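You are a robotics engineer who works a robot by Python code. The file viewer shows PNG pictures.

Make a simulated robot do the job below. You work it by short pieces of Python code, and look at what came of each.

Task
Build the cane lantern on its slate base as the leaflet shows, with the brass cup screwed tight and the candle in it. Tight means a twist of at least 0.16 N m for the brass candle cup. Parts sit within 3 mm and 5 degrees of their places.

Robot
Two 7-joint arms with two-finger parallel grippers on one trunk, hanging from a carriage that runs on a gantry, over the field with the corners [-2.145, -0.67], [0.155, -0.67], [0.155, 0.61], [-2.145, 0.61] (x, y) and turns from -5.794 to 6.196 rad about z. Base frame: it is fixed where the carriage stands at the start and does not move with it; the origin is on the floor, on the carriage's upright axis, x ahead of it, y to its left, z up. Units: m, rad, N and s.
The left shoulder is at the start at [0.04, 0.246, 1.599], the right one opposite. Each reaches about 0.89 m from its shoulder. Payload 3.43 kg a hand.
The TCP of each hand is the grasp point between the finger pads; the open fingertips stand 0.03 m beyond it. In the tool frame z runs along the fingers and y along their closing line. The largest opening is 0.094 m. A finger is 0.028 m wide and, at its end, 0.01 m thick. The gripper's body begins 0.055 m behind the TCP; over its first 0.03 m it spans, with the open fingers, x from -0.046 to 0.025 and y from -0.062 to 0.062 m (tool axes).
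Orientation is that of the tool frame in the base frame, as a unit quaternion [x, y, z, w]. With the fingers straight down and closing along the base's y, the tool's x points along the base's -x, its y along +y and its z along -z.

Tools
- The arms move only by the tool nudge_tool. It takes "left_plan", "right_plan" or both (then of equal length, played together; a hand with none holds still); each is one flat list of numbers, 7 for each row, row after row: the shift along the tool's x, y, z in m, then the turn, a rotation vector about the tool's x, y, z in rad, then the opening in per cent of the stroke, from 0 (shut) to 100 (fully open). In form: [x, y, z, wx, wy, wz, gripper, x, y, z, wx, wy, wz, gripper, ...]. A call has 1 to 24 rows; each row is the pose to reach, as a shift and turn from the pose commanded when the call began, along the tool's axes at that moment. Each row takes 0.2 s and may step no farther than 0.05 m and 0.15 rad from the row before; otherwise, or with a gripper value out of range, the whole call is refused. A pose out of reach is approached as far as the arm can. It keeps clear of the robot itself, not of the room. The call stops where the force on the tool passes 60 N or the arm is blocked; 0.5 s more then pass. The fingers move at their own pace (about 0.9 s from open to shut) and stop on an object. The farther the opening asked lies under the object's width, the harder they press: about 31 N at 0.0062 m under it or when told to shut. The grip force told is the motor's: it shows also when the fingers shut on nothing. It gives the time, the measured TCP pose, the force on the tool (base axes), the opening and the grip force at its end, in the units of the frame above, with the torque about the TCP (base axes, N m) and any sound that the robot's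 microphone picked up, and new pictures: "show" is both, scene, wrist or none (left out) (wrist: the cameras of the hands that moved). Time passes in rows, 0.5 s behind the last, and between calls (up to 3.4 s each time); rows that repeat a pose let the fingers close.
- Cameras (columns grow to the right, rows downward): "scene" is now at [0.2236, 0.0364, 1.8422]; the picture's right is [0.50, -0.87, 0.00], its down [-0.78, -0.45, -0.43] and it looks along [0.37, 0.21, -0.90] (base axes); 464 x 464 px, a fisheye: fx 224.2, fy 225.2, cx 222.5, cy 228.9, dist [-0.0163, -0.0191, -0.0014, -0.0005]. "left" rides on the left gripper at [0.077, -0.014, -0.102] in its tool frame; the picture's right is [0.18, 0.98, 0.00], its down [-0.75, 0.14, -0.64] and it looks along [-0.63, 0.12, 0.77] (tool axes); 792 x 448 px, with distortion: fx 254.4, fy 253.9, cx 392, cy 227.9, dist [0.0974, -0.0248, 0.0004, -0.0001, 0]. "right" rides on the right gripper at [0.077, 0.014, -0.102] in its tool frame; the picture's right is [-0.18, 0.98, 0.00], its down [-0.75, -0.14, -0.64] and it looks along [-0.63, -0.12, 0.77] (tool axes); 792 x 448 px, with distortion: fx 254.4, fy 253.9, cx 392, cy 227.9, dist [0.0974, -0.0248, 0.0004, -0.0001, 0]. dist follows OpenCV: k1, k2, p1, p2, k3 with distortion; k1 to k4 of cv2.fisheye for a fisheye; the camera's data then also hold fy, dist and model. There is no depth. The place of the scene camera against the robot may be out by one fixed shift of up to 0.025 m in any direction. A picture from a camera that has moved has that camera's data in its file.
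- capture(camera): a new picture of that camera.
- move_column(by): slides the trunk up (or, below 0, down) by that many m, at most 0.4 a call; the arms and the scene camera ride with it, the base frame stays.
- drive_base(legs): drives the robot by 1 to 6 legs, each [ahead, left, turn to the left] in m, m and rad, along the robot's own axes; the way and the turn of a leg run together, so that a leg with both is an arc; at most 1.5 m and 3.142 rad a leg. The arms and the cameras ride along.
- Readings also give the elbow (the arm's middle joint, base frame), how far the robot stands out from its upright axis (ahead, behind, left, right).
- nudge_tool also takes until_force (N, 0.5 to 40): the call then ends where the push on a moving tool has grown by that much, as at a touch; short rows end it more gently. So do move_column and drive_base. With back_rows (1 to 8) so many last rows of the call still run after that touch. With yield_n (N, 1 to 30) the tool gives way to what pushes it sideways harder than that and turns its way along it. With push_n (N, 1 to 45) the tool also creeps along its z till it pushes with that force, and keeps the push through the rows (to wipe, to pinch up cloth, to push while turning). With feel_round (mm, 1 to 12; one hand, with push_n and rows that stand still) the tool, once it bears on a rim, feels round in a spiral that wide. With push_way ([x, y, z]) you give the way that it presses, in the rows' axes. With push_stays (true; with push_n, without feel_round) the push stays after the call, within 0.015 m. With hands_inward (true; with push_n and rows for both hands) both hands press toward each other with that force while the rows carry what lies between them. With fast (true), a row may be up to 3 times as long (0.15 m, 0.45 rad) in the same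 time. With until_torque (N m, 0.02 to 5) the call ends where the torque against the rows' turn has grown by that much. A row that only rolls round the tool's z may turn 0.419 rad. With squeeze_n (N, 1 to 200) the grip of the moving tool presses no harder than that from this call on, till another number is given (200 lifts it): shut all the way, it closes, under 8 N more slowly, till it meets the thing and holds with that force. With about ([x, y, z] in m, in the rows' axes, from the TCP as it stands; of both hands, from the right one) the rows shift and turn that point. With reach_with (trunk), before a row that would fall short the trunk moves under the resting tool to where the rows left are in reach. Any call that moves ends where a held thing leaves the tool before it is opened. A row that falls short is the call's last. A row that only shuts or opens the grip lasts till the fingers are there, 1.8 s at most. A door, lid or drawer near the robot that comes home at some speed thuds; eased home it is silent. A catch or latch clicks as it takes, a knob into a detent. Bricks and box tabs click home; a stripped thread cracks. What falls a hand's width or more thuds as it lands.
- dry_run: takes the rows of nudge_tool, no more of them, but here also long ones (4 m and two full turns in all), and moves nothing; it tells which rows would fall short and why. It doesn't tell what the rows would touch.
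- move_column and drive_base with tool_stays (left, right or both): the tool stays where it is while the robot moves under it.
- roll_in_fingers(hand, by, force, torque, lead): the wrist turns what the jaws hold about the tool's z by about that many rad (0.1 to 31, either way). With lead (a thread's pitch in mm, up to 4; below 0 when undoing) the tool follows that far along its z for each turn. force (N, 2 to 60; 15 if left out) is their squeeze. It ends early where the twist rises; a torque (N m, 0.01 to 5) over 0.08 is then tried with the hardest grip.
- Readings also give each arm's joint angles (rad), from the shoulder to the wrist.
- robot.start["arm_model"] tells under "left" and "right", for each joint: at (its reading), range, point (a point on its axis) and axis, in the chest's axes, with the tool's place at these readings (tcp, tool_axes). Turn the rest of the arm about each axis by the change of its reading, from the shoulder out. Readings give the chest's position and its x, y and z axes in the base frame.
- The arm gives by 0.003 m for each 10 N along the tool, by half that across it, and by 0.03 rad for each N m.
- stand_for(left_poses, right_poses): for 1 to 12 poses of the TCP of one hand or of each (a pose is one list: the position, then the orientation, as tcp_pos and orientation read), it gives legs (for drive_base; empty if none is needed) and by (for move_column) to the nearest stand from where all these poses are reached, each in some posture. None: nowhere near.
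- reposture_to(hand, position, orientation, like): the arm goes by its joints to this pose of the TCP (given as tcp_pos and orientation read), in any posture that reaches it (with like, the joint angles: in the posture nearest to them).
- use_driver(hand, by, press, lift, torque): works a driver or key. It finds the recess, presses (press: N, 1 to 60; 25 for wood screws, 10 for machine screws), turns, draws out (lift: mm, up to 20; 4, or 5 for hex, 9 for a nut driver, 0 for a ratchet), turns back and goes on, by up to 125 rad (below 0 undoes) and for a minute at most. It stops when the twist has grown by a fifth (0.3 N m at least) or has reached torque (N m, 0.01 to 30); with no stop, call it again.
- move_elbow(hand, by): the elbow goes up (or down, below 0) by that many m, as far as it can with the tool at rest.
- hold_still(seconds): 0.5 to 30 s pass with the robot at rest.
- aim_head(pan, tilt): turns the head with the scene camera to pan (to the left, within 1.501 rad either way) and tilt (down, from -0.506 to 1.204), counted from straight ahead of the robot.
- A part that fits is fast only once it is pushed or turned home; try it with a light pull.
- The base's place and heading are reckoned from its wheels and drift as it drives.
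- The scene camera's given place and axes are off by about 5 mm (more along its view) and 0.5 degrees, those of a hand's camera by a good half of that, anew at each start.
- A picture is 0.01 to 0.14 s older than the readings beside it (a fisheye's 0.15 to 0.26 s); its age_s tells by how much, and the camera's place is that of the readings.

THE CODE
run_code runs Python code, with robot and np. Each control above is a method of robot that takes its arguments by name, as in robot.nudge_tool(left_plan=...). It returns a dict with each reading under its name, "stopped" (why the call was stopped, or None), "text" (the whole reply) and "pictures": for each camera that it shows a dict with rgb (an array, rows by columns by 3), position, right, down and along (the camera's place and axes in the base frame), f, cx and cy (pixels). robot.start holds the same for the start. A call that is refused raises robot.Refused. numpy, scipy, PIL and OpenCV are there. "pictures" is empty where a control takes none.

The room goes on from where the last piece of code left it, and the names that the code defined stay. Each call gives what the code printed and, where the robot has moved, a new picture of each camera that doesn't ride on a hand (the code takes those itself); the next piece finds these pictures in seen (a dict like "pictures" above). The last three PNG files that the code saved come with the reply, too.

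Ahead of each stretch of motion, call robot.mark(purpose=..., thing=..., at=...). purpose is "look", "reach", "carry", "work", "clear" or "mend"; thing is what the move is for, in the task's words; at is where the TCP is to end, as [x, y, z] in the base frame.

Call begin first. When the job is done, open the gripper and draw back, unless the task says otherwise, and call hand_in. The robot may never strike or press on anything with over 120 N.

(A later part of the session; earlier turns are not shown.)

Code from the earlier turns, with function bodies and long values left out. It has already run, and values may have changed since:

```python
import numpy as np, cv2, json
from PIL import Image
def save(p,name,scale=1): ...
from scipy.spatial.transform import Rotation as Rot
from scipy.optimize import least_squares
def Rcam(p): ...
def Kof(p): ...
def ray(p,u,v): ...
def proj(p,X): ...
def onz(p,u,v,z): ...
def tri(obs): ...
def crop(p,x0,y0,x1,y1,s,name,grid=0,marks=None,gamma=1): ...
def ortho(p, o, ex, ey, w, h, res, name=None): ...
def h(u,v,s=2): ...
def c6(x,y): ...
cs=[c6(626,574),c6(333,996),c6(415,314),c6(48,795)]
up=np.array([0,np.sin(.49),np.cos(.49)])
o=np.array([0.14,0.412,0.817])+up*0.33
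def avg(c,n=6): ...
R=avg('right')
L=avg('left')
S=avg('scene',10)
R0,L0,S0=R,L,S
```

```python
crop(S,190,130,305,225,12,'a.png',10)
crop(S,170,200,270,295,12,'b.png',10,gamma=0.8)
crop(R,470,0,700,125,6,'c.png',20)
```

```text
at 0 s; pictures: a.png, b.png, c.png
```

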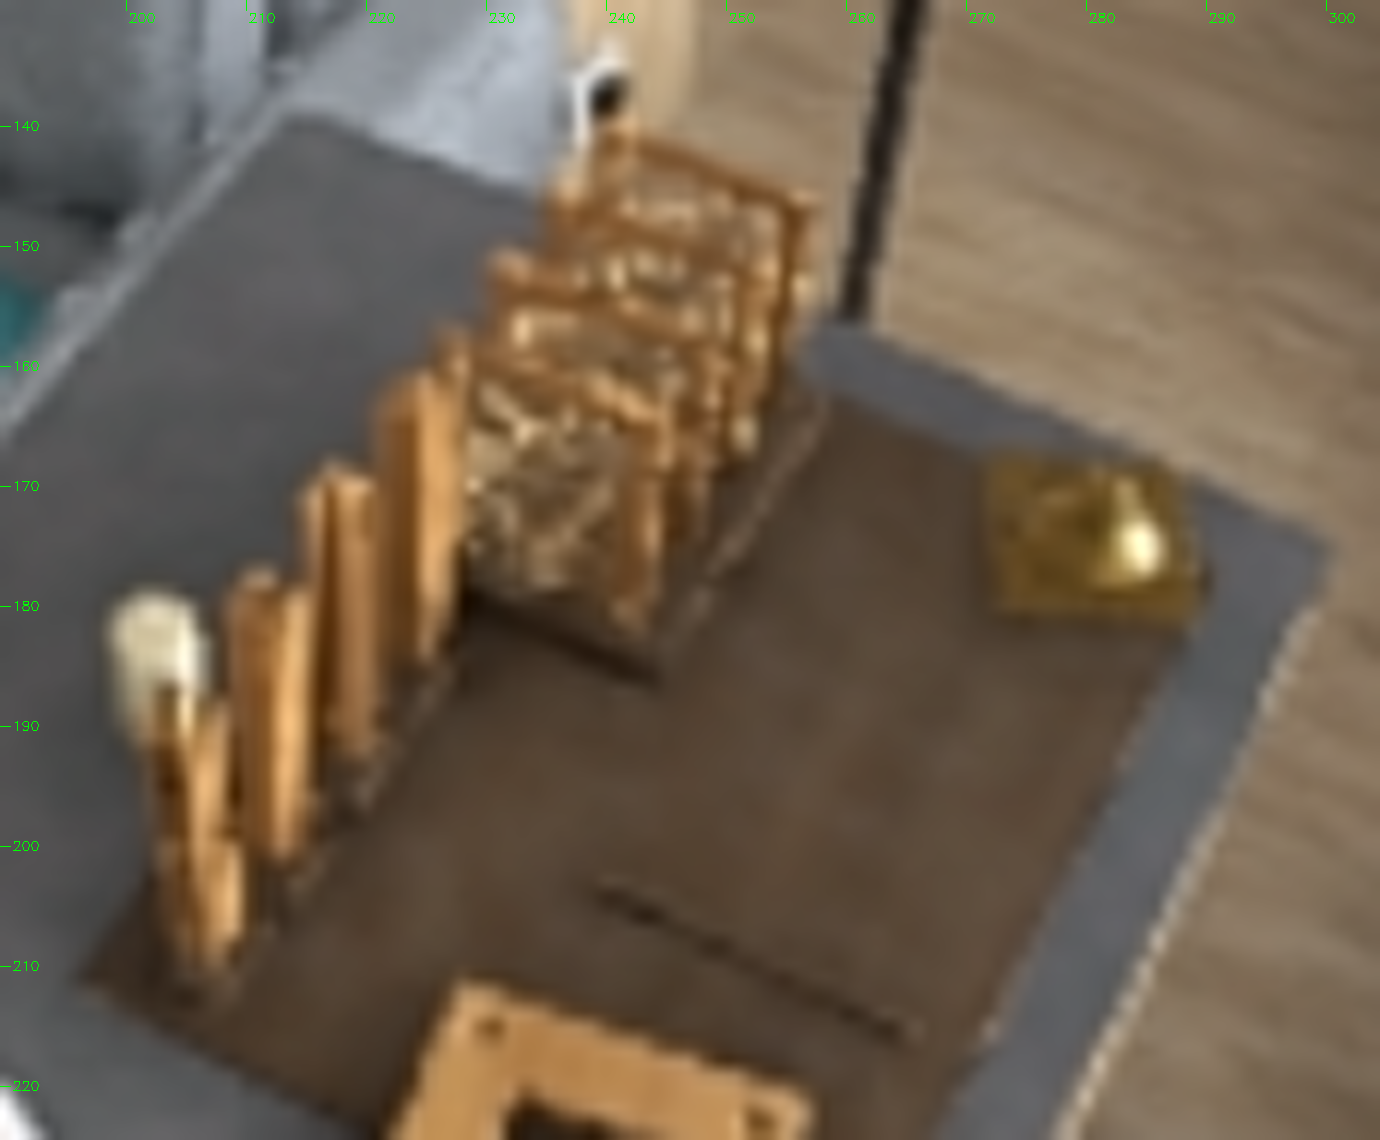

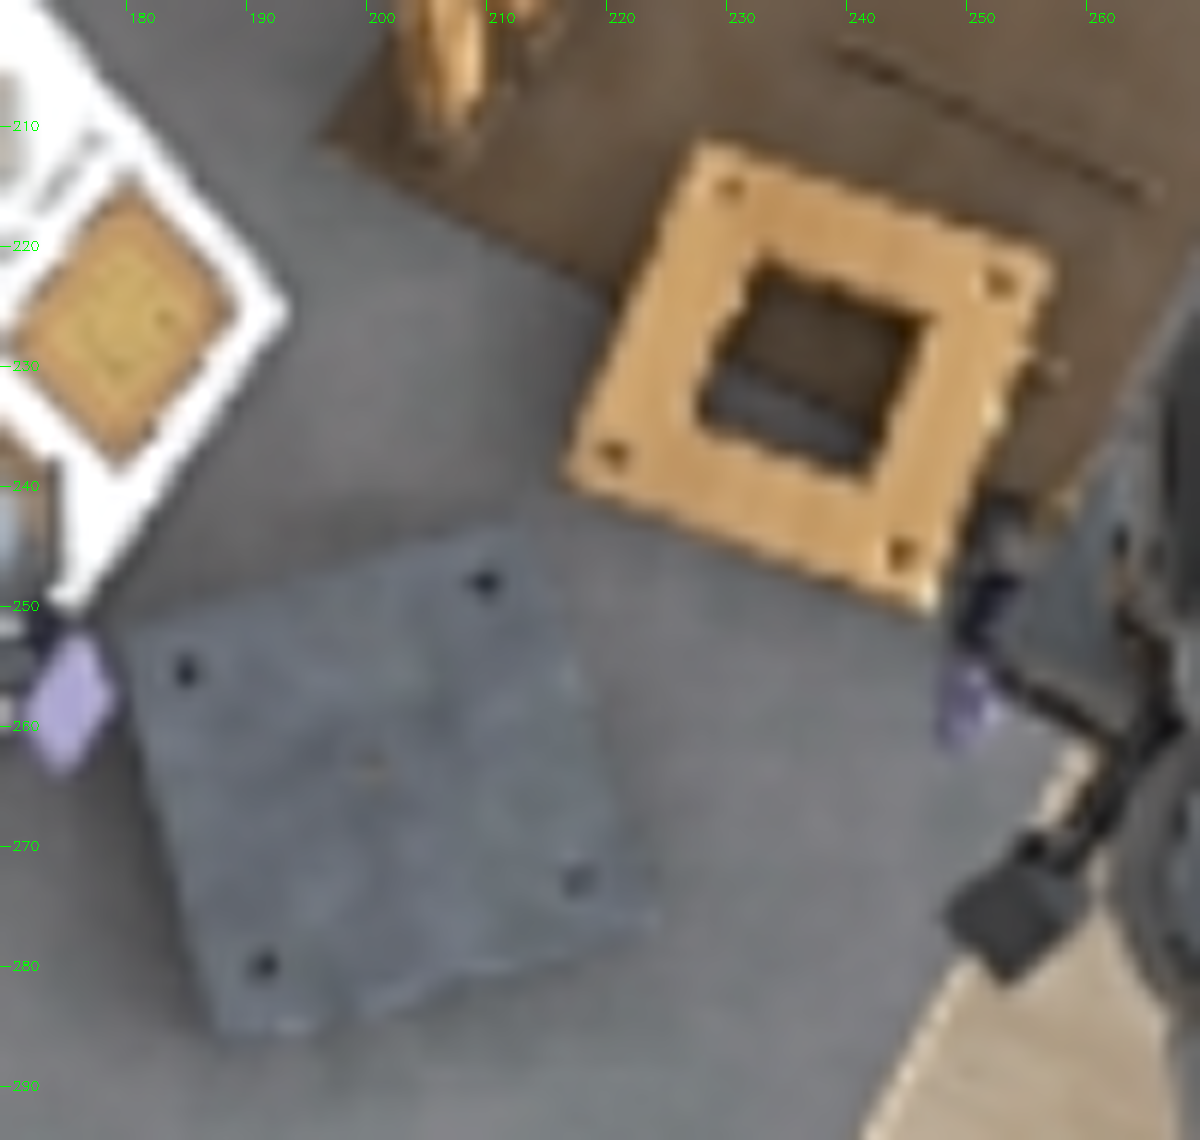

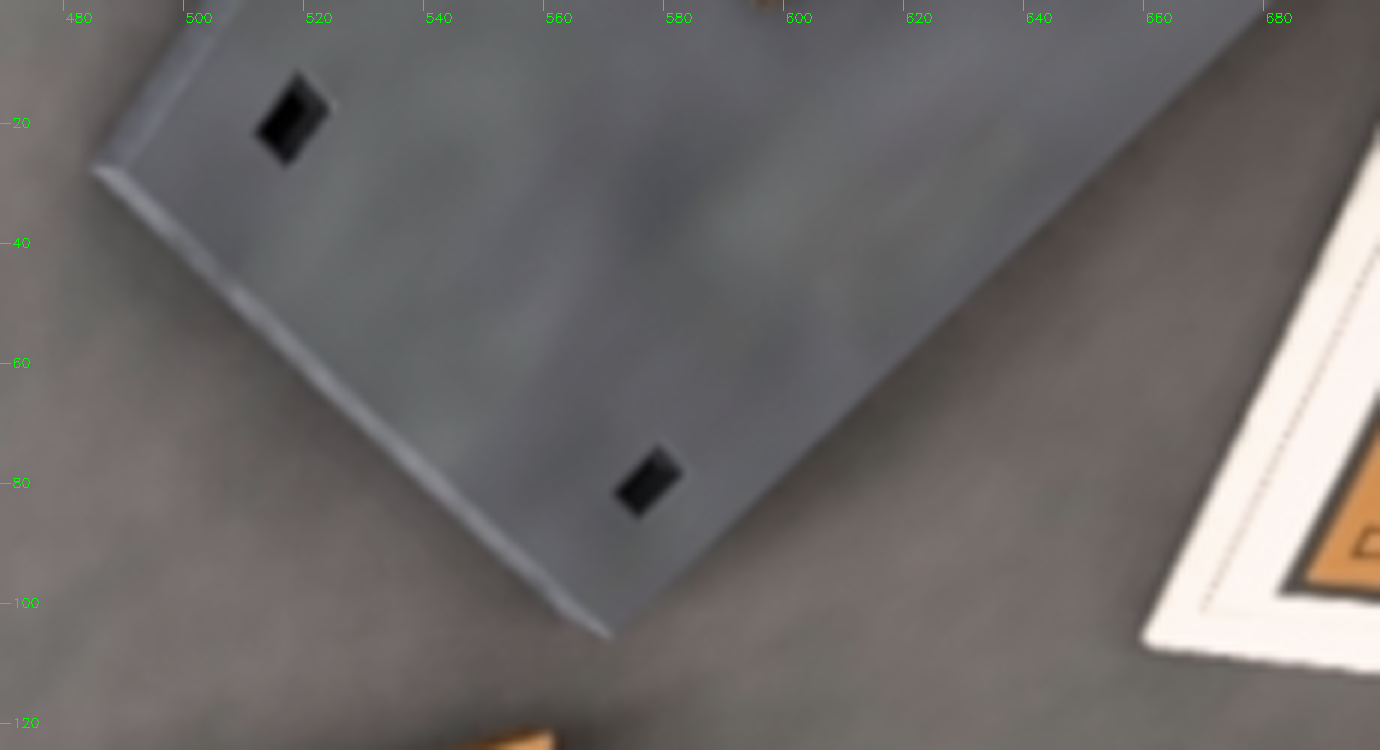

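```python
def cc(x0,y0,s): return lambda x,y:(x0+(x+.5)/s-.5,y0+(y+.5)/s-.5)
Lc=cc(220,20,5); Rc=cc(470,0,6); Rb=cc(410,100,7); Ra=cc(570,140,6); Sb=cc(170,200,12); Sa=cc(190,130,12)
obs={
'Hn':[('L',Lc(497,258)),('S',Sb(264,965))],
'Hr':[('L',Lc(178,563)),('R',Rc(293,119)),('S',Sb(577,881))],
'Hf':[('L',Lc(515,876)),('R',Rc(649,482)),('S',Sb(486,582))],
'Hl':[('L',Lc(812,667)),('S',Sb(186,673))],
'Bf':[('L',Lc(516,958)),('R',Rc(611,638))],
'Br':[('L',Lc(42,538)),('R',Rc(118,171))],
'Fh_nl':[('L',Lc(476,1032)),('R',Rb(977,256)),('S',Sb(612,454))],
'Fh_fl':[('R',Rb(975,705)),('S',Sb(730,186))],
'F_nl':[('L',Lc(524,990)),('R',Rb(1064,156)),('S',Sb(560,478))],
'F_nr':[('R',Rb(358,377)),('S',Sb(933,610))],
'F_fr':[('R',Rb(456,887)),('S',Sb(1055,262))],
'F_fl':[('R',Rb(1047,741)),('S',Sb(700,140))],
'Fi_nl':[('L',Lc(430,1079)),('R',Rb(887,372))],
'tray':[('L',Lc(932,1193)),('R',Ra(555,52)),('S',Sb(316,146))],
'leaf':[('L',Lc(890,1058)),('R',Rc(1141,643)),('S',Sb(292,310))],
'rail2':[('R',Rb(362,995)),('S',Sb(1158,192))],
'rail1':[('R',Rb(358,746)),('S',Sb(1060,368))],
'P1':[('R',Ra(990,665)),('S',Sa(178,690))],
'P2':[('R',Ra(828,853)),('S',Sa(258,578))],
'P3':[('R',Ra(692,1002)),('S',Sa(335,475))],
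'P4':[('R',Ra(578,1124)),('S',Sa(415,378))],
'cand':[('R',Ra(668,565)),('S',Sa(155,630))],
'pan1':[('R',Ra(497,1132)),('S',Sa(452,332))],
'pan2':[('R',Ra(428,1217)),('S',Sa(505,258))],
'pan3':[('R',Ra(372,1288)),('S',Sa(562,185))],
}
cams0={'L':L0,'R':R0,'S':S0}
def pert(p,x):
    q=dict(p); Rm=Rot.from_rotvec(x[3:6]).as_matrix()@Rcam(p)
    q['position']=p['position']+x[:3]; q['right'],q['down'],q['along']=Rm.T
    return q
names=list(obs)
X0=np.array([tri([(cams0[c],*uv) for c,uv in obs[n]])[0] for n in names])
def f(x):
    cs={c:pert(cams0[c],x[6*i:6*i+6]) for i,c in enumerate('LRS')}
    X=x[18:].reshape(-1,3); r=[]
    for n,Xi in zip(names,X):
        for c,uv in obs[n]: r+=list((proj(cs[c],Xi)-uv)/(0.4 if n[0] in 'HFBtl' else 1))
    r+=list(x[0:3]/.002)+list(x[3:6]/.004)+list(x[6:9]/.002)+list(x[9:12]/.004)+list(x[12:15]/.012)+list(x[15:18]/.006)
    Hs=X[:4]; r+=list((X[:6,2]-X[:6,2].mean())/0.0003)
    d=[np.linalg.norm(Hs[i]-Hs[(i+1)%4]) for i in range(4)]; r+=list((np.array(d)-np.mean(d))/0.0003)
    return np.array(r)
sol=least_squares(f,np.r_[np.zeros(18),X0.ravel()],loss='soft_l1')
print(sol.cost,sol.x[:18].reshape(3,6))
PT=dict(zip(names,sol.x[18:].reshape(-1,3)))
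for n in names: print(n,PT[n])
Sc=pert(S0,sol.x[12:18]);Rc0=pert(R0,sol.x[6:12]);Lc0=pert(L0,sol.x[0:6])
print([np.linalg.norm(PT[a]-PT[b]) for a,b in [('Hn','Hr'),('Hr','Hf'),('Bf','Br'),('F_nl','F_nr'),('F_nl','F_fl'),('Fh_nl','Fh_fl')]])
for z in (0.83,0.845): print('cup',onz(Rc0,*Rb(186,626),z),onz(Rc0,*Rb(101,626),z),onz(Rc0,*Rb(272,622),z))
for q in [(985,450),(1170,458),(1205,620),(997,613),(1100,510)]: print('lid',onz(Sc,*Sa(*q),0.83))
for q in [(1335,545),(285,105),(655,685),(830,400)]: print('table',onz(Sc,*Sa(*q),0.82))
for q in [(452,332),(668,410),(505,258),(720,335),(562,185),(775,258),(615,125),(820,198)]: print('pan',onz(Sc,*Sa(*q),PT['pan1'][2]))
```

```text
6.829641917732163 [[ 0.0003  0.0002 -0.0009  0.0005  0.0011  0.0011]
 [-0.0003 -0.0001  0.0011  0.0012 -0.0002  0.0007]
 [-0.0004 -0.0044 -0.0049 -0.0001  0.0002 -0.0037]]
Hn [0.3401 0.2605 0.8404]
Hr [0.4297 0.1757 0.8405]
Hf [0.5143 0.2653 0.8404]
Hl [0.4248 0.3501 0.8404]
Bf [0.5482 0.266  0.8404]
Br [0.4306 0.1418 0.8404]
Fh_nl [0.5937 0.25   0.8304]
Fh_fl [0.7172 0.2682 0.8433]
F_nl [0.5756 0.2662 0.825 ]
F_nr [0.5979 0.1102 0.8236]
F_fr [0.7492 0.1311 0.8528]
F_fl [0.7313 0.2878 0.8456]
Fi_nl [0.6177 0.2336 0.8336]
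tray [0.6601 0.4404 0.8187]
leaf [0.5865 0.4067 0.8188]
rail2 [0.8198 0.1095 0.8213]
rail1 [0.7318 0.1136 0.8002]
P1 [0.7    0.3971 1.0171]
P2 [0.7612 0.3977 1.0178]
P3 [0.8217 0.3976 1.0178]
P4 [0.882  0.3969 1.0177]
cand [0.8011 0.4785 0.8891]
pan1 [0.9271 0.4085 0.9969]
pan2 [0.9798 0.4085 0.9974]
pan3 [1.0342 0.4113 0.9962]
[np.float64(0.12332102309976163), np.float64(0.1232598137507441), np.float64(0.1710245194796615), np.float64(0.15757770046766445), np.float64(0.15858996659458469), np.float64(0.12555568383079177)]
cup [0.6588 0.0618 0.83  ] [0.6544 0.0386 0.83  ] [0.6621 0.0853 0.83  ]
cup [0.6493 0.0606 0.845 ] [0.645  0.0381 0.845 ] [0.6524 0.0832 0.845 ]
lid [1.1389 0.2127 0.83  ]
lid [1.188  0.1281 0.83  ]
lid [1.0977 0.0763 0.83  ]
lid [1.0447 0.1676 0.83  ]
lid [1.1342 0.1473 0.83  ]
table [1.192  0.0332 0.82  ]
table [1.1898 0.6521 0.82  ]
table [0.9275 0.2929 0.82  ]
table [1.1362 0.2966 0.82  ]
pan [0.9298 0.406  0.9969]
pan [0.936  0.3067 0.9969]
pan [0.9811 0.4079 0.9969]
pan [0.9871 0.3068 0.9969]
pan [1.0359 0.4083 0.9969]
pan [1.0432 0.3064 0.9969]
pan [1.0852 0.4064 0.9969]
pan [1.0901 0.3054 0.9969]
at 0 s; pictures: none, as the robot has not moved
```

```python
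def Rdown(yaw,tilt=0,side=0):
    # yaw: heading of the tool's -x (the way the camera looks). tilt>0: fingers lean forward (toward -x tool)
    return Rot.from_euler('z',yaw)*Rot.from_quat([0,1,0,0])*Rot.from_euler('y',-tilt)*Rot.from_euler('x',side)
print(Rdown(0,0.3).as_matrix())
def pose(p,Rr): return list(map(float,p))+list(map(float,Rr.as_quat()))
d=np.pi/180
tests={'pan4':[pose([1.087,0.357,0.985],Rdown(90*d))],'pan4b':[pose([1.087,0.357,0.985],Rdown(-90*d))],
'pan3':[pose([1.035,0.357,0.985],Rdown(90*d))],'pan1':[pose([0.93,0.357,0.985],Rdown(90*d))],
'lid':[pose([1.117,0.146,0.88],Rdown(0))],'lid30':[pose([1.117,0.146,0.87],Rdown(0,30*d))],
'post4':[pose([0.882,0.397,0.99],Rdown(0))],'cand':[pose([0.80,0.478,0.90],Rdown(0))],'cup':[pose([0.649,0.06,0.855],Rdown(0)),pose([0.427,0.263,0.875],Rdown(0))]}
for k,v in tests.items():
    for hnd in ('left','right'):
        try:
            r=robot.stand_for(**{hnd+'_poses':v})
            print(k,hnd,r['text'] if r else r)
        except Exception as e: print(k,hnd,'ERR',e)
```

```text
[[-0.9553  0.      0.2955]
 [ 0.      1.      0.    ]
 [-0.2955  0.     -0.9553]]
pan4 left legs: None
by: None
pan4 right legs: None
by: None
pan4b left legs: None
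by: None
pan4b right legs: None
by: None
pan3 left legs: [[0.1548, 0.225, 0.0], [0.0, 0.0, -1.047]]
by: -0.4
pan3 right legs: [[0.1548, 0.225, 0.0], [0.0, 0.0, 1.571]]
by: -0.4
pan1 left legs: [[0.15, 0.15, 0.0], [0.0, 0.0, -1.047]]
by: -0.4
pan1 right legs: [[0.1548, 0.3, 0.0], [0.0, 0.0, 1.047]]
by: -0.4
lid left legs: None
by: None
lid right legs: None
by: None
lid30 left legs: [[0.1548, 0.075, 0.0], [0.0, 0.0, -1.047]]
by: -0.5
lid30 right legs: [[0.1548, 0.15, 0.0], [0.0, 0.0, 1.047]]
by: -0.5
post4 left legs: [[0.1548, 0.15, 0.0], [0.0, 0.0, -0.524]]
by: -0.4
post4 right legs: [[0.1548, 0.225, 0.0], [0.0, 0.0, 1.047]]
by: -0.4
cand left legs: [[0.1548, 0.15, 0.0], [0.0, 0.0, -0.262]]
by: -0.4
cand right legs: [[0.1548, 0.225, 0.0], [0.0, 0.0, 1.047]]
by: -0.4
cup left legs: [[0.1548, -0.075, 0.0]]
by: -0.3
cup right legs: [[0.15, 0.15, 0.0]]
by: -0.3
at 0 s; pictures: scene
```

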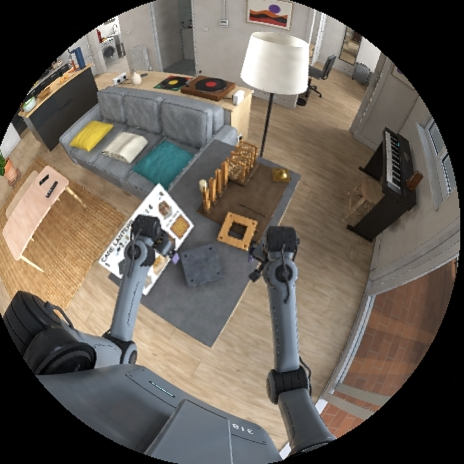

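```python
AM=robot.start['arm_model']
def rodr(a,t):
    K=np.array([[0,-a[2],a[1]],[a[2],0,-a[0]],[-a[1],a[0],0]]); return np.eye(3)+np.sin(t)*K+(1-np.cos(t))*K@K
ARM={}
for hnd in('left','right'):
    m=AM[hnd]; ax=np.array(m['axis']); ax/=np.linalg.norm(ax,axis=1)[:,None]
    ARM[hnd]=dict(q0=np.array(m['at']),rng=np.array(m['range']),pt=np.array(m['point']),ax=ax,tcp=np.array(m['tcp']),R=np.array(m['tool_axes']).T)
def fk(hnd,q,full=False):
    m=ARM[hnd]; Rm=np.eye(3); t=np.zeros(3); pts=[];axs=[]
    for i in range(7):
        pts.append(Rm@m['pt'][i]+t); axs.append(Rm@m['ax'][i])
        Ri=rodr(m['ax'][i],q[i]-m['q0'][i]); ti=m['pt'][i]-Ri@m['pt'][i]
        t=Rm@ti+t; Rm=Rm@Ri
    p=Rm@m['tcp']+t; Ro=Rm@m['R']
    return (p,Ro,np.array(pts),np.array(axs)) if full else (p,Ro)
for hnd in('left','right'):
    p,Ro,pts,axs=fk(hnd,np.zeros(7),True); print(hnd,p,'\n',Ro,'\n',np.c_[pts,axs])
def ik(hnd,p,Rm,q0,stand=(0,0,0,1.5995),it=150,margin=0.02):
    x,y,th,z=stand; Rz=rodr([0,0,1],th)
    pc=Rz.T@(np.array(p)-[x,y,z]); Rc_=Rz.T@(Rm.as_matrix() if hasattr(Rm,'as_matrix') else Rm)
    q=np.array(q0,float); rng=ARM[hnd]['rng']
    for i in range(it):
        P_,Ro,pts,axs=fk(hnd,q,True)
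        e=np.r_[pc-P_,0.3*Rot.from_matrix(Rc_@Ro.T).as_rotvec()]
        if np.linalg.norm(e)<2e-4: break
        J=np.r_[np.cross(axs,P_-pts).T,0.3*axs.T]
        act=np.ones(7)
        for k in range(3):
            Jw=J*act
            dq=Jw.T@np.linalg.solve(Jw@Jw.T+1e-4*np.eye(6),e)
            bad=((q<=rng[:,0]+margin+1e-6)&(dq<0))|((q>=rng[:,1]-margin-1e-6)&(dq>0))
            if not bad.any(): break
            act[bad]=0
        s=np.abs(dq).max()
        if s>0.25: dq*=0.25/s
        q=np.clip(q+dq,rng[:,0]+margin,rng[:,1]-margin)
    return q,np.linalg.norm(e)
rs=np.random.RandomState(0)
def ikm(hnd,p,Rm,stand,n=12):
    best=None; rng=ARM[hnd]['rng']
    for i in range(n):
        q0=ARM[hnd]['q0'] if i==0 else rs.uniform(rng[:,0],rng[:,1])*0.7
        q,e=ik(hnd,p,Rm,q0,stand)
        if best is None or e<best[1]: best=(q,e)
        if e<3e-4: break
    return best
for hnd,th in(('right',80*d),('left',-80*d)):
  for yaw in (90,-90):
    for x in (1.07,1.08,1.09,1.10):
        print(hnd,yaw,x,ikm(hnd,[x,0.357,0.985],Rdown(yaw*d),(0.155,0.357,th,1.18)))
```

```text
left [ 0.0399  0.2462 -0.89  ] 
 [[-1.  0. -0.]
 [ 0.  1. -0.]
 [ 0. -0. -1.]] 
 [[ 0.04    0.1732  0.      0.     -1.      0.    ]
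 [ 0.04    0.2462  0.      1.      0.     -0.0001]
 [ 0.04    0.2462 -0.1017  0.     -0.0001  1.    ]
 [ 0.0712  0.2462 -0.3388 -0.     -1.     -0.0001]
 [ 0.04    0.2463 -0.6218  1.     -0.     -0.0001]
 [ 0.0399  0.2462 -0.7    -0.     -1.      0.    ]
 [ 0.0399  0.2462 -0.755   0.      0.      1.    ]]
right [ 0.04   -0.2462 -0.8901] 
 [[-1.     -0.0002  0.0001]
 [-0.0002  1.     -0.0001]
 [-0.0001 -0.0001 -1.    ]] 
 [[ 0.04   -0.1732  0.      0.     -1.      0.    ]
 [ 0.04   -0.2462  0.     -1.      0.      0.    ]
 [ 0.0401 -0.2462 -0.1016  0.     -0.     -1.    ]
 [ 0.0713 -0.2461 -0.3388  0.0001 -1.      0.    ]
 [ 0.04   -0.2462 -0.6219 -1.     -0.0001  0.    ]
 [ 0.04   -0.2462 -0.7001  0.0001 -1.      0.0001]
 [ 0.04   -0.2462 -0.7551  0.0001 -0.0001 -1.    ]]
right 90 1.07 (array([ 0.3638,  1.1001,  1.1659,  0.833 ,  0.0029, -1.9662, -1.5682]), np.float64(8.564297232775858e-05))
right 90 1.08 (array([ 0.4149,  1.1452,  1.1453,  0.7361, -0.0674, -1.9201, -1.5106]), np.float64(6.39991212002362e-05))
right 90 1.09 (array([ 0.4854,  1.1982,  1.0368,  0.6209,  0.0614, -1.8645, -1.6177]), np.float64(1.2125297816498845e-05))
right 90 1.1 (array([ 0.6076,  1.2658,  0.9459,  0.4688, -0.0218, -1.7904, -1.5473]), np.float64(0.00016758057695481025))
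right -90 1.07 (array([ 0.3694,  1.0996,  1.1788,  0.832 , -0.0419, -1.966 ,  1.6094]), np.float64(2.656798325719887e-06))
right -90 1.08 (array([ 0.4123,  1.1452,  1.1293,  0.7371, -0.0164, -1.9201,  1.5891]), np.float64(6.028583815561991e-06))
right -90 1.09 (array([ 0.4847,  1.198 ,  1.0394,  0.6215,  0.0554, -1.8646,  1.529 ]), np.float64(3.2235315466814115e-05))
right -90 1.1 (array([ 0.6122,  1.2647,  0.9342,  0.4689,  0.0089, -1.7904,  1.5678]), np.float64(0.0001553536937198078))
left 90 1.07 (array([ 0.3516,  1.1067,  1.1173,  0.8258,  0.1518, -1.9663,  1.4538]), np.float64(5.089912092968325e-06))
left 90 1.08 (array([ 0.4097,  1.1469,  1.0984,  0.7351,  0.0755, -1.9199,  1.5138]), np.float64(2.689296247630946e-05))
left 90 1.09 (array([ 0.4902,  1.1994,  1.0185,  0.6173,  0.1061, -1.8636,  1.4864]), np.float64(2.44892861817101e-05))
left 90 1.1 (array([ 0.639 ,  1.2654,  0.8852,  0.4584,  0.1085, -1.7865,  1.482 ]), np.float64(7.535044681574262e-05))
left -90 1.07 (array([ 0.384 ,  1.1004,  1.209 ,  0.8258, -0.1506, -1.9663, -1.4447]), np.float64(4.293187210678592e-06))
left -90 1.08 (array([ 0.412 ,  1.1454,  1.125 ,  0.737 , -0.004 , -1.92  , -1.5625]), np.float64(2.8856160299793763e-05))
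left -90 1.09 (array([ 0.481 ,  1.1998,  1.0815,  0.6199, -0.0694, -1.8641, -1.5075]), np.float64(2.3630084644024322e-05))
left -90 1.1 (array([ 0.6073,  1.2683,  0.953 ,  0.465 , -0.051 , -1.7888, -1.5219]), np.float64(0.0001030066096915358))
at 0 s; pictures: none, as the robot has not moved
```

```python
def sf(hnd,ps):
    r=robot.stand_for(**{hnd+'_poses':ps}); return r['legs'],r['by']
for x in (1.045,1.055,1.065,1.075):
    print(x,sf('left',[pose([x,0.357,0.985],Rdown(-90*d))]),sf('right',[pose([x,0.357,0.985],Rdown(90*d))]))
for t in (3,6,10):
    print('tilt',t,sf('left',[pose([1.087,0.357,0.985],Rot.from_euler('y',-t*d)*Rdown(-90*d))]))
for t in (15,20,25): print('lid',t,sf('left',[pose([1.117,0.146,0.875],Rdown(0,t*d))]))
print(sf('left',[pose([0.882,0.397,0.99],Rdown(0)),pose([0.34,0.26,1.0],Rdown(-45*d)),pose([0.34,0.26,1.05],Rdown(-45*d))]))
```

```text
1.045 ([[0.1548, 0.225, 0.0], [0.0, 0.0, -1.047]], -0.4) ([[0.1548, 0.225, 0.0], [0.0, 0.0, 1.571]], -0.4)
1.055 ([[0.1548, 0.3, 0.0], [0.0, 0.0, -1.571]], -0.4) ([[0.1548, 0.225, 0.0], [0.0, 0.0, 1.571]], -0.4)
1.065 ([[0.1548, 0.375, 0.0], [0.0, 0.0, -1.571]], -0.4) ([[0.1548, 0.3, 0.0], [0.0, 0.0, 1.571]], -0.4)
1.075 (None, None) (None, None)
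tilt 3 (None, None)
tilt 6 ([[0.1548, 0.375, 0.0], [0.0, 0.0, -1.571]], -0.4)
tilt 10 ([[0.1548, 0.3, 0.0], [0.0, 0.0, -1.047]], -0.4)
lid 15 (None, None)
lid 20 ([[0.1548, 0.075, 0.0], [0.0, 0.0, -1.047]], -0.5)
lid 25 ([[0.1548, 0.075, 0.0], [0.0, 0.0, -1.047]], -0.5)
([[0.1548, 0.15, 0.0], [0.0, 0.0, -0.524]], -0.1)
at 0 s; pictures: scene
```

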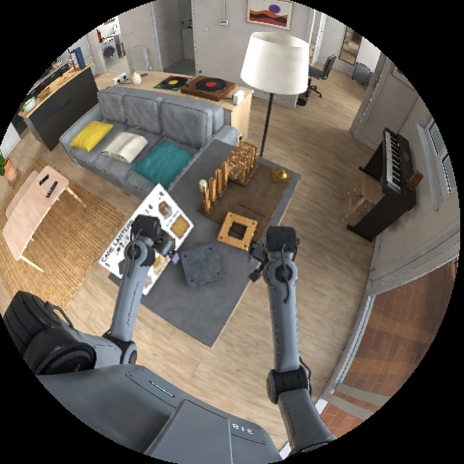

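```python
PS={'cup':([0.649,0.06,0.853],Rdown(-90*d)),'cupb':([0.427,0.263,0.875],Rdown(-45*d)),'cand':([0.801,0.478,0.885],Rdown(-90*d,15*d)),'candup':([0.78,0.478,1.12],Rdown(-90*d,15*d)),
'candb':([0.427,0.263,0.92],Rdown(-45*d,15*d)),'p4':([0.882,0.397,0.99],Rdown(0)),'p1':([0.70,0.397,1.05],Rdown(0)),
'near':([0.34,0.26,1.07],Rdown(47*d)),'near0':([0.34,0.26,0.99],Rdown(47*d)),'right':([0.43,0.176,1.07],Rdown(-133*d)),'left':([0.425,0.35,1.07],Rdown(-43*d)),'left0':([0.425,0.35,0.99],Rdown(-43*d))}
print(sf('left',[pose(*v) for v in PS.values()]))
def planar(hnd,p,Rm,stand):
    # posture with joint 5 near 0
    x,y,th,z=stand; q=ARM[hnd]['q0'].copy(); best=None
    sh=np.array([x,y,z])+rodr([0,0,1],th)@ARM[hnd]['pt'][1]
    w=np.array(p)-0.19*Rm.as_matrix()[:,2]; az=np.arctan2(*(w-sh)[[1,0]])-th
    Rz=rodr([0,0,1],th); pc=Rz.T@(np.array(p)-[x,y,z]); Rc_=Rz.T@Rm.as_matrix()
    def f(q):
        P_,Ro=fk(hnd,q); return np.r_[(P_-pc)*100,Rot.from_matrix(Rc_@Ro.T).as_rotvec()*30,q[4]*0.1]
    rng=ARM[hnd]['rng']; q[2]=az*(1 if hnd=='left' else -1); 
    for q7 in (-1.5,1.5):
        q[6]=q7
        s=least_squares(f,np.clip(q,rng[:,0]+.01,rng[:,1]-.01),bounds=(rng[:,0],rng[:,1]))
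        if best is None or s.cost<best.cost: best=s
    q=best.x; P_,Ro,pts,axs=fk(hnd,q,True)
    return q,np.linalg.norm(P_-pc),pts@Rz.T+[x,y,z]
for st in [(0.155,0.2,-30*d,1.5),(0.155,0.16,-25*d,1.48),(0.12,0.2,-40*d,1.48),(0.155,0.12,-20*d,1.46)]:
    print(st)
    for k,(p,Rm) in PS.items():
        q,e,pts=planar('left',p,Rm,st); print('  %-7s'%k,q.round(2),round(e,4),'elbow',pts[3].round(2))
```

```text
(None, None)
(0.155, 0.2, -0.5235987755982988, 1.5)
  cup     [ 0.33 -0.08 -0.24  0.9  -0.   -1.24 -0.79] 0.0 elbow [0.41 0.29 1.19]
  cupb    [-0.57  0.18 -0.27  1.86 -0.   -1.27  0.07] 0.0 elbow [0.21 0.52 1.2 ]
  cand    [ 0.42  0.22  1.    0.84 -0.   -1.36 -2.03] 0.0 elbow [0.49 0.41 1.21]
  candup  [ 0.38  0.1   0.92  1.63 -0.   -2.01 -1.94] 0.01 elbow [0.46 0.37 1.2 ]
  candb   [-0.54  0.65 -0.59  2.06  0.   -1.03  0.59] 0.0 elbow [0.3  0.62 1.25]
  p4      [ 0.51  0.28  0.46  0.94  0.   -1.51 -0.01] 0.0 elbow [0.52 0.39 1.23]
  p1      [ 0.01  0.    0.53  1.87  0.   -1.88 -0.01] 0.0 elbow [0.35 0.39 1.16]
  near    [-0.36  0.76 -1.01  2.51  0.41 -1.7   2.11] 0.0001 elbow [0.35 0.62 1.25]
  near0   [-0.6   0.57 -0.67  2.29  0.   -1.49  2.19] 0.0 elbow [0.27 0.61 1.24]
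  right   [-0.35  0.21 -0.51  2.3  -0.   -1.89 -1.25] 0.0 elbow [0.26 0.49 1.18]
  left    [-0.46  0.84 -0.8   2.51  1.47 -1.72 -0.61] 0.0011 elbow [0.36 0.64 1.27]
  left0   [-0.85 -0.12  0.1   2.31  0.   -1.45 -0.38] 0.0 elbow [0.09 0.48 1.25]
(0.155, 0.16, -0.4363323129985824, 1.48)
  cup     [ 0.28 -0.08 -0.27  1.03  0.   -1.32 -0.86] 0.0 elbow [0.39 0.28 1.16]
  cupb    [-0.62  0.13 -0.19  1.94  0.   -1.31 -0.12] 0.0 elbow [0.16 0.47 1.19]
  cand    [ 0.48  0.26  0.92  0.78 -0.   -1.39 -2.05] 0.0 elbow [0.49 0.4  1.2 ]
  candup  [ 0.44  0.14  0.86  1.55 -0.   -2.01 -1.96] 0.016 elbow [0.47 0.36 1.19]
  candb   [-0.8  -0.4   0.15  2.13 -0.04 -1.08 -0.73] 0.0 elbow [0.06 0.34 1.24]
  p4      [ 0.58  0.29  0.4   0.88 -0.   -1.53 -0.05] 0.0 elbow [0.52 0.38 1.23]
  p1      [ 0.06  0.04  0.51  1.85  0.   -1.92 -0.08] 0.0 elbow [0.35 0.37 1.14]
  near    [ 1.17  0.47 -2.09  2.51 -1.47 -0.76 -1.35] 0.0194 elbow [0.61 0.36 1.34]
  near0   [-0.73  0.55 -0.52  2.37  0.   -1.49  1.99] 0.0 elbow [0.2  0.59 1.24]
  right   [-0.39  0.21 -0.48  2.37 -0.   -1.94 -1.37] 0.0 elbow [0.23 0.46 1.16]
  left    [-0.53  0.82 -0.61  2.51  1.47 -1.81 -0.82] 0.0124 elbow [0.3  0.62 1.26]
  left0   [-0.8  -0.23  0.21  2.35 -0.   -1.52 -0.63] 0.0 elbow [0.07 0.39 1.23]
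(0.12, 0.2, -0.6981317007977318, 1.48)
  cup     [ 0.24 -0.01 -0.03  1.09 -0.   -1.33 -0.84] 0.0 elbow [0.39 0.29 1.16]
  cupb    [-0.66  0.   -0.    1.96  0.   -1.29 -0.08] 0.0 elbow [0.17 0.48 1.19]
  cand    [ 0.37  0.32  1.2   0.86 -0.   -1.42 -2.07] 0.0 elbow [0.49 0.39 1.19]
  candup  [ 0.37  0.22  1.12  1.6  -0.   -2.01 -1.98] 0.0195 elbow [0.47 0.36 1.18]
  candb   [-0.11  1.09 -1.13  2.14 -0.05 -0.99  1.33] 0.0 elbow [0.49 0.59 1.3 ]
  p4      [ 0.45  0.39  0.67  0.98  0.   -1.56 -0.06] 0.0 elbow [0.52 0.38 1.21]
  p1      [ 0.03  0.03  0.78  1.89 -0.   -1.93 -0.09] 0.0 elbow [0.35 0.37 1.14]
  near    [ 1.11  0.63 -2.03  2.51 -1.47 -0.78 -1.26] 0.0227 elbow [0.62 0.33 1.34]
  near0   [-0.82  0.45 -0.38  2.38  0.   -1.47  2.1 ] 0.0 elbow [0.24 0.6  1.25]
  right   [-0.46  0.13 -0.27  2.4  -0.   -1.92 -1.33] 0.0 elbow [0.24 0.47 1.16]
  left    [-0.76  0.62 -0.33  2.51  1.47 -1.78 -0.84] 0.0188 elbow [0.3  0.62 1.26]
  left0   [-0.8  -0.4   0.35  2.37  0.14 -1.49 -0.71] 0.0 elbow [0.07 0.4  1.24]
(0.155, 0.12, -0.3490658503988659, 1.46)
  cup     [ 0.24 -0.07 -0.28  1.13 -0.   -1.39 -0.93] 0.0 elbow [0.37 0.27 1.14]
  cupb    [-0.64  0.07 -0.09  2.01 -0.   -1.36 -0.32] 0.0 elbow [0.12 0.42 1.17]
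  cand    [ 0.56  0.3   0.84  0.68 -0.   -1.39 -2.07] 0.0 elbow [0.49 0.39 1.2 ]
  candup  [ 0.52  0.19  0.79  1.45 -0.   -2.01 -1.99] 0.0201 elbow [0.48 0.36 1.19]
  candb   [ 1.21  0.88 -2.57  2.19 -0.04 -0.9   1.75] 0.0 elbow [0.55 0.5  1.35]
  p4      [ 0.68  0.29  0.34  0.8  -0.   -1.52 -0.1 ] 0.0 elbow [0.52 0.36 1.23]
  p1      [ 0.13  0.07  0.48  1.81  0.   -1.97 -0.14] 0.0 elbow [0.36 0.35 1.13]
  near    [ 1.13  0.64 -2.01  2.51 -1.47 -0.73 -1.63] 0.0417 elbow [0.58 0.42 1.32]
  near0   [-0.88  0.43 -0.33  2.45  0.   -1.5   1.71] 0.0 elbow [0.11 0.54 1.24]
  right   [-0.41  0.2  -0.42  2.44  0.   -1.99 -1.51] 0.0 elbow [0.19 0.42 1.14]
  left    [-0.55  0.82 -0.46  2.51  1.47 -1.93 -1.  ] 0.0177 elbow [0.26 0.6  1.24]
  left0   [-0.72 -0.3   0.32  2.39 -0.   -1.62 -0.83] 0.0 elbow [0.06 0.32 1.2 ]
at 0 s; pictures: scene
```

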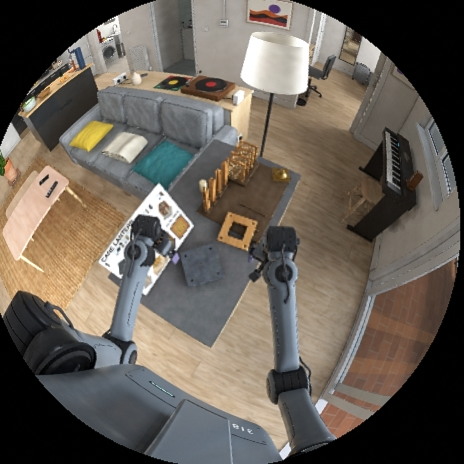

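```python
from scipy.spatial.transform import Slerp
from scipy.interpolate import CubicSpline, PchipInterpolator
ST={k:v for k,v in robot.start.items() if k not in('pictures','arm_model','text')}
LOG=[]; PICS=[]
def meas(hnd): return np.array(ST[hnd+'_tcp_pos'],float),Rot.from_quat(ST[hnd+'_orientation'])
CMD={hn:meas(hn) for hn in('left','right')}
GRIP={'left':100,'right':100}
def upd(r,quiet=False):
    for k,v in r.items():
        if k not in('pictures','text'): ST[k]=v
    LOG.append({k:v for k,v in r.items() if k!='pictures'})
    if not quiet: print(r['text'])
    return r
def brief(hnd='left'):
    p,Rm=meas(hnd); M=Rm.as_matrix()
    print('t',ST['time'],'stopped',ST['stopped'],'tcp',p,'yaw %.2f'%(np.arctan2(-M[1,0],-M[0,0])/d),'z',M[:,2],'F',ST[hnd+'_force'],'M',ST[hnd+'_moment'],'open',ST[hnd+'_opening'],ST[hnd+'_gripper_force'],'q',np.round(ST[hnd+'_joint angles'],2))
def shot(c='left',n=3,tag=''):
    p=avg(c,n); p['cam']=c; p['tag']=tag; p['base']=np.array(ST['robot x, y, heading']); p['stand']=STAND[0]
    if c!='scene':
        p['tcp'],p['rot']=meas(c); p['opening']=ST[c+'_opening']; p['q']=np.array(ST[c+'_joint angles']); p['cmd']=CMD[c]
        p['chest']=np.array(ST['chest position']); p['chest_axes']=np.array(ST['chest axes'])
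    PICS.append(p); p['id']=len(PICS)-1
    return p
STAND=[0]
def curve(start,wps,round_=0.03):
    # dense path through waypoints (pos,Rot) with rounded corners
    ps=[start[0]]+[np.array(w[0],float) for w in wps]; Rs=[start[1]]+[w[1] for w in wps]
    Ls=[max(np.linalg.norm(ps[i+1]-ps[i]),(Rs[i].inv()*Rs[i+1]).magnitude()/3,1e-5) for i in range(len(wps))]
    s=np.r_[0,np.cumsum(Ls)]; n=400; ss=np.linspace(0,s[-1],n)
    Pd=np.stack([np.interp(ss,s,np.array(ps)[:,k]) for k in range(3)],1)
    Q=Slerp(s,Rot.concatenate(Rs))(ss).as_quat()
    for i in range(1,n):
        if Q[i]@Q[i-1]<0: Q[i]*=-1
    k=int(min(round_/s[-1]*n,n/4))
    if k>1 and len(wps)>1:
        def sm(A):
            B=np.r_[2*A[0]-A[k:0:-1],A,2*A[-1]-A[-2:-k-2:-1]]; w=np.hanning(2*k+1); w/=w.sum()
            return np.stack([np.convolve(B[:,j],w,'valid') for j in range(A.shape[1])],1)
        Pd=sm(Pd);Q=sm(Q)
    return Pd,Q
def rows(hnd,wps,grip=None,step=0.04,n=None,start=None,round_=0.03,gfrac=0.0):
    start=start or CMD[hnd]
    Pd,Q=curve(start,wps,round_)
    Rd=Rot.from_quat(Q)
    dl=np.maximum(np.linalg.norm(np.diff(Pd,axis=0),axis=1)/min(step,0.047),(Rd[:-1].inv()*Rd[1:]).magnitude()/0.142)+1e-9
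    s=np.r_[0,np.cumsum(dl)]; T=s[-1]
    if n is None: n=int(np.ceil(T+1.0)) if T>1 else 2
    n=min(n,24) if T<=24 else n
    w=np.ones(n)
    if n>=3:
        slack=n-T; e=max(0.5,1-slack/2) if slack>0 else 1; w[0]=w[-1]=e
    t=np.cumsum(w)/w.sum()*T
    out=[]; g0=GRIP[hnd]; g1=g0 if grip is None else grip; prev=np.zeros(3)
    for i,ti in enumerate(t):
        p=np.array([np.interp(ti,s,Pd[:,k]) for k in range(3)]); q=np.array([np.interp(ti,s,Q[:,k]) for k in range(4)])
        rv=(start[1].inv()*Rot.from_quat(q)).as_rotvec(); a=np.linalg.norm(rv)
        if a>1e-6:
            alt=rv*(1-2*np.pi/a)
            if np.linalg.norm(alt-prev)<np.linalg.norm(rv-prev): rv=alt
        prev=rv
        out.append(np.r_[start[1].inv().apply(p-start[0]),rv,g1 if (i+1)/n>gfrac else g0])
    return np.array(out)
def flat(a): return [float(x) for x in np.ravel(a)]
def play(plans,quiet=True,**kw):
    r=robot.nudge_tool(**{hn+'_plan':flat(a) for hn,a in plans.items()},**kw); upd(r,True)
    for hn,a in plans.items():
        p0,R0_=CMD[hn]; GRIP[hn]=a[-1][6]
        if r['stopped'] or kw.get('push_n') or kw.get('yield_n'): CMD[hn]=meas(hn)
        else: CMD[hn]=(p0+R0_.apply(a[-1][:3]),R0_*Rot.from_rotvec(a[-1][3:6]))
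    extra=[l for l in r['text'].split('\n') if not l.startswith(('time','left_','right_','trunk travel','robot x','stands out','chest','head pan'))]
    if extra: print('\n'.join(extra))
    for hn in plans: brief(hn)
    return r
def go(wps,grip=None,hnd='left',step=0.04,n=None,round_=0.03,gfrac=0.0,**kw):
    return play({hnd:rows(hnd,wps,grip,step,n,None,round_,gfrac)},**kw)
def dry(plans):
    r=robot.dry_run(**{hn+'_plan':flat(a) for hn,a in plans.items()}); print(r['text']); return r
def camat(p0,tcp0,rot0,tcp,rot):
    T=(rot*rot0.inv()); q=dict(p0); q['position']=np.array(tcp)+T.apply(p0['position']-tcp0)
    for k in('right','down','along'): q[k]=T.apply(p0[k])
    return q
pL0=shot('left',6,'start'); pR0=shot('right',6,'start'); pS0=shot('scene',6,'start')
mask=np.full((448,792,3),255,np.uint8)
cv2.fillPoly(mask,[np.array([[90,448],[175,325],[147,300],[172,245],[205,230],[290,146],[310,146],[308,200],[285,253],[482,282],[463,213],[478,178],[497,182],[570,280],[598,310],[620,362],[705,448]])],(255,0,0))
outs=[]
for tcp,yaw in [((0.46,0.30,1.12),0),((0.48,0.26,1.12),0),((0.48,0.22,1.12),10),((0.50,0.28,1.14),15)]:
    q=camat(pL0,pL0['tcp'],pL0['rot'],tcp,Rdown(yaw*d)); q['rgb']=mask
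    a=ortho(q,o,[1,0,0],-up,0.47,0.35,0.001); b=ortho(S0,o,[1,0,0],-up,0.47,0.35,0.001); outs.append((a*0.5+b*0.5).astype(np.uint8))
Image.fromarray(np.vstack([np.hstack(outs[:2]),np.hstack(outs[2:])])).save('a.png')
```

```text
at 0 s; pictures: a.png
```

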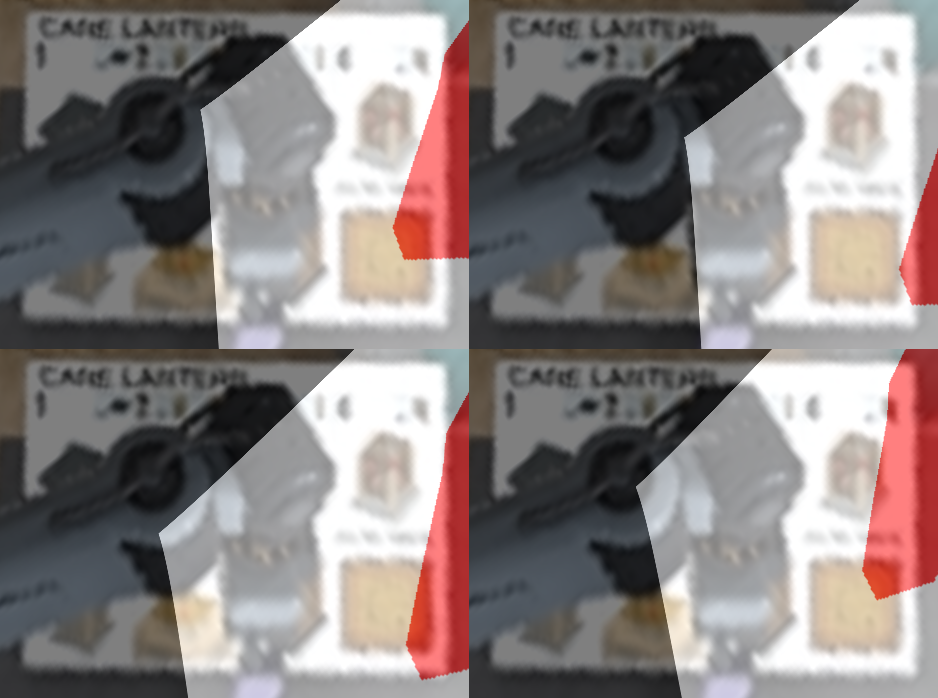

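```python
maskR=mask[:,::-1].copy()
RP=(np.array([0.30,-0.22,1.13]),Rdown(85*d,45*d))
def box_edges(c,yaw,hx,hy,z0,z1):
    Rz=rodr([0,0,1],yaw); V=[np.array([c[0],c[1],0])+Rz@np.array([sx*hx,sy*hy,z]) for z in(z0,z1) for sx,sy in((1,1),(-1,1),(-1,-1),(1,-1))]
    E=[(V[i],V[(i+1)%4]) for i in range(4)]+[(V[4+i],V[4+(i+1)%4]) for i in range(4)]+[(V[i],V[i+4]) for i in range(4)]
    return E
outs=[]
for st in [(0.155,0.22,-30*d,1.5),(0.155,0.22,0,1.5),(0.155,0.22,0,1.59)]:
    Rz=Rot.from_euler('z',st[2]); tcp=np.array([st[0],st[1],st[3]-1.5995])+Rz.apply(RP[0])
    q=camat(pR0,pR0['tcp'],pR0['rot'],tcp,Rz*RP[1]); a=maskR.copy()
    for A,B in box_edges((0.427,0.263),-43*d,0.08,0.08,0.84,1.02):
        uv=proj(q,np.linspace(A,B,10)); cv2.polylines(a,[uv.astype(np.int32)],False,(0,0,0),1)
    outs.append(a)
Image.fromarray(np.vstack(outs)).save('a.png')
W1=(np.array([0.455,0.295,1.115]),Rdown(0))
pl=rows('left',[W1],n=13); pr=rows('right',[RP],n=13)
dry({'left':pl,'right':pr});
```

```text
left hand would fall short: row 7, 8, 9, 10, 11, 12, 13 (row 7: the arm would meet the robot's body; short by 0.009 m and 0.0 rad; another posture of the arm reaches the last pose; with reach_with the robot looks for a place from which the rows are in reach)
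right hand would fall short: row 5, 7, 10, 11, 12, 13 (row 5: the arm would meet the robot's body; short by 0.013 m and 0.07 rad; another posture of the arm reaches the last pose; with reach_with the robot looks for a place from which the rows are in reach)
at 0 s; pictures: scene, a.png
```

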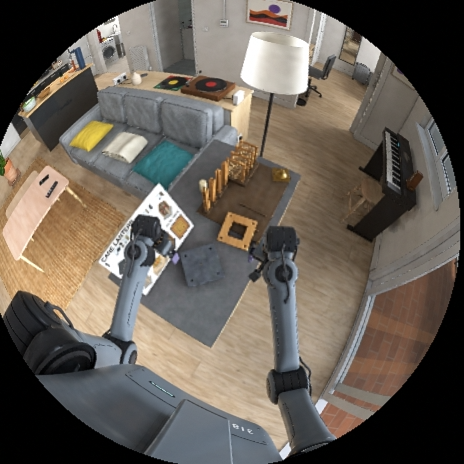

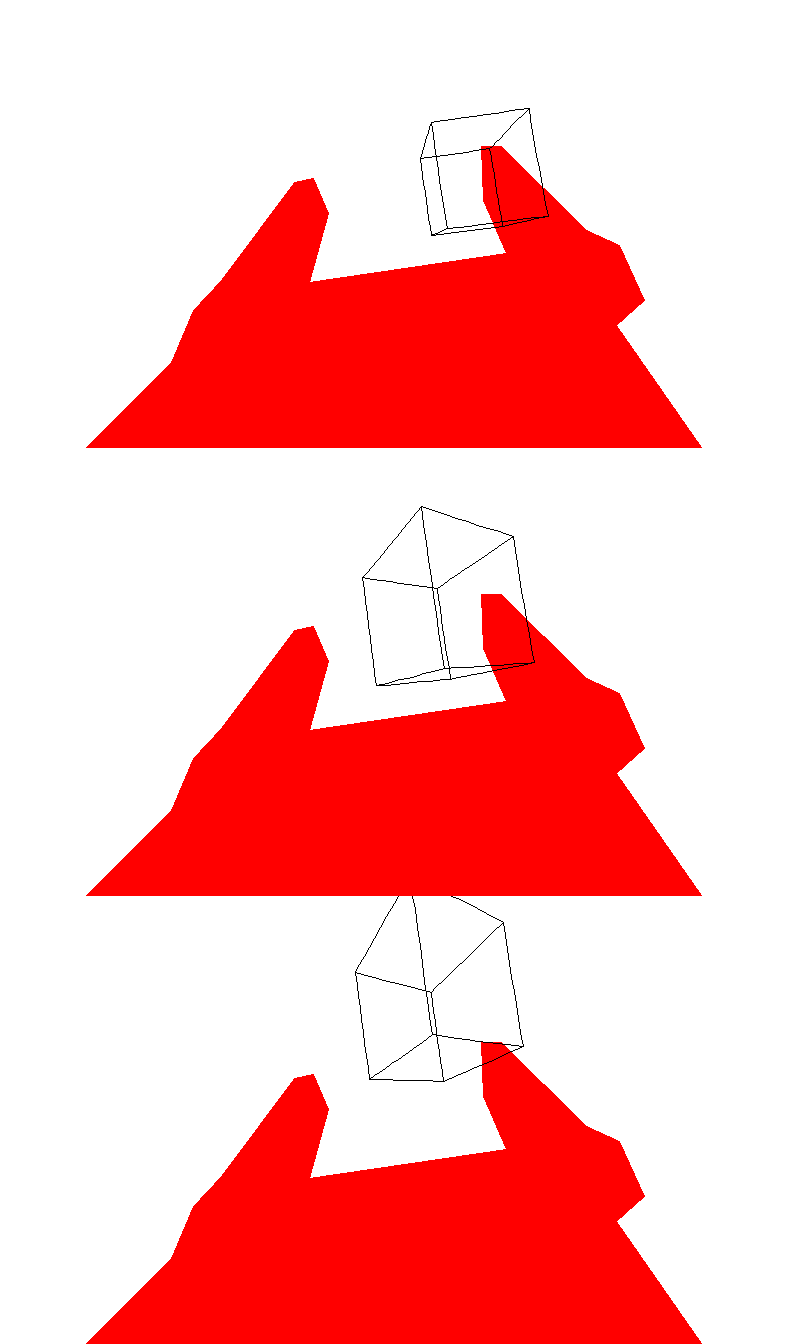

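```python
dry({'left':rows('left',[W1])});
for RPc in [(np.array([0.34,-0.24,1.13]),Rdown(100*d,45*d)),(np.array([0.38,-0.22,1.13]),Rdown(110*d,45*d)),(np.array([0.32,-0.25,1.13]),Rdown(95*d,45*d))]:
    mid=(np.array([0.44,-0.17,1.15]),Rdown(45*d,20*d))
    a=rows('right',[RPc]); print(len(a)); dry({'right':a})
    a=rows('right',[mid,RPc],round_=0.1); print(len(a)); dry({'right':a})
```

```text
left hand would fall short: row 3, 4, 5 (row 3: the arm would meet the robot's body; short by 0.03 m and 0.0 rad; another posture of the arm reaches the last pose; with reach_with the robot looks for a place from which the rows are in reach)
15
right hand would fall short: row 5, 11, 12, 13, 14, 15 (row 5: the arm would meet the robot's body; short by 0.018 m and 0.122 rad; another posture of the arm reaches the last pose; with reach_with the robot looks for a place from which the rows are in reach)
15
right hand would fall short: row 7, 12, 13, 14, 15 (row 7: the arm would meet the robot's body; short by 0.022 m and 0.14 rad; another posture of the arm reaches the last pose; with reach_with the robot looks for a place from which the rows are in reach)
16
right hand would fall short: row 5, 11, 12, 13, 14, 15, 16 (row 5: the arm would meet the robot's body; short by 0.009 m and 0.07 rad; another posture of the arm reaches the last pose; with reach_with the robot looks for a place from which the rows are in reach)
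16
right hand would fall short: row 6, 12, 13, 14, 15, 16 (row 6: the arm would meet the robot's body; short by 0.014 m and 0.07 rad; another posture of the arm reaches the last pose; with reach_with the robot looks for a place from which the rows are in reach)
14
right hand would fall short: row 5, 10, 11, 12, 13, 14 (row 5: the arm would meet the robot's body; short by 0.021 m and 0.122 rad; another posture of the arm reaches the last pose; with reach_with the robot looks for a place from which the rows are in reach)
14
right hand would fall short: row 6, 11, 12, 13, 14 (row 6: the arm would meet the robot's body; short by 0.017 m and 0.087 rad; another posture of the arm reaches the last pose; with reach_with the robot looks for a place from which the rows are in reach)
at 0 s; pictures: scene
```

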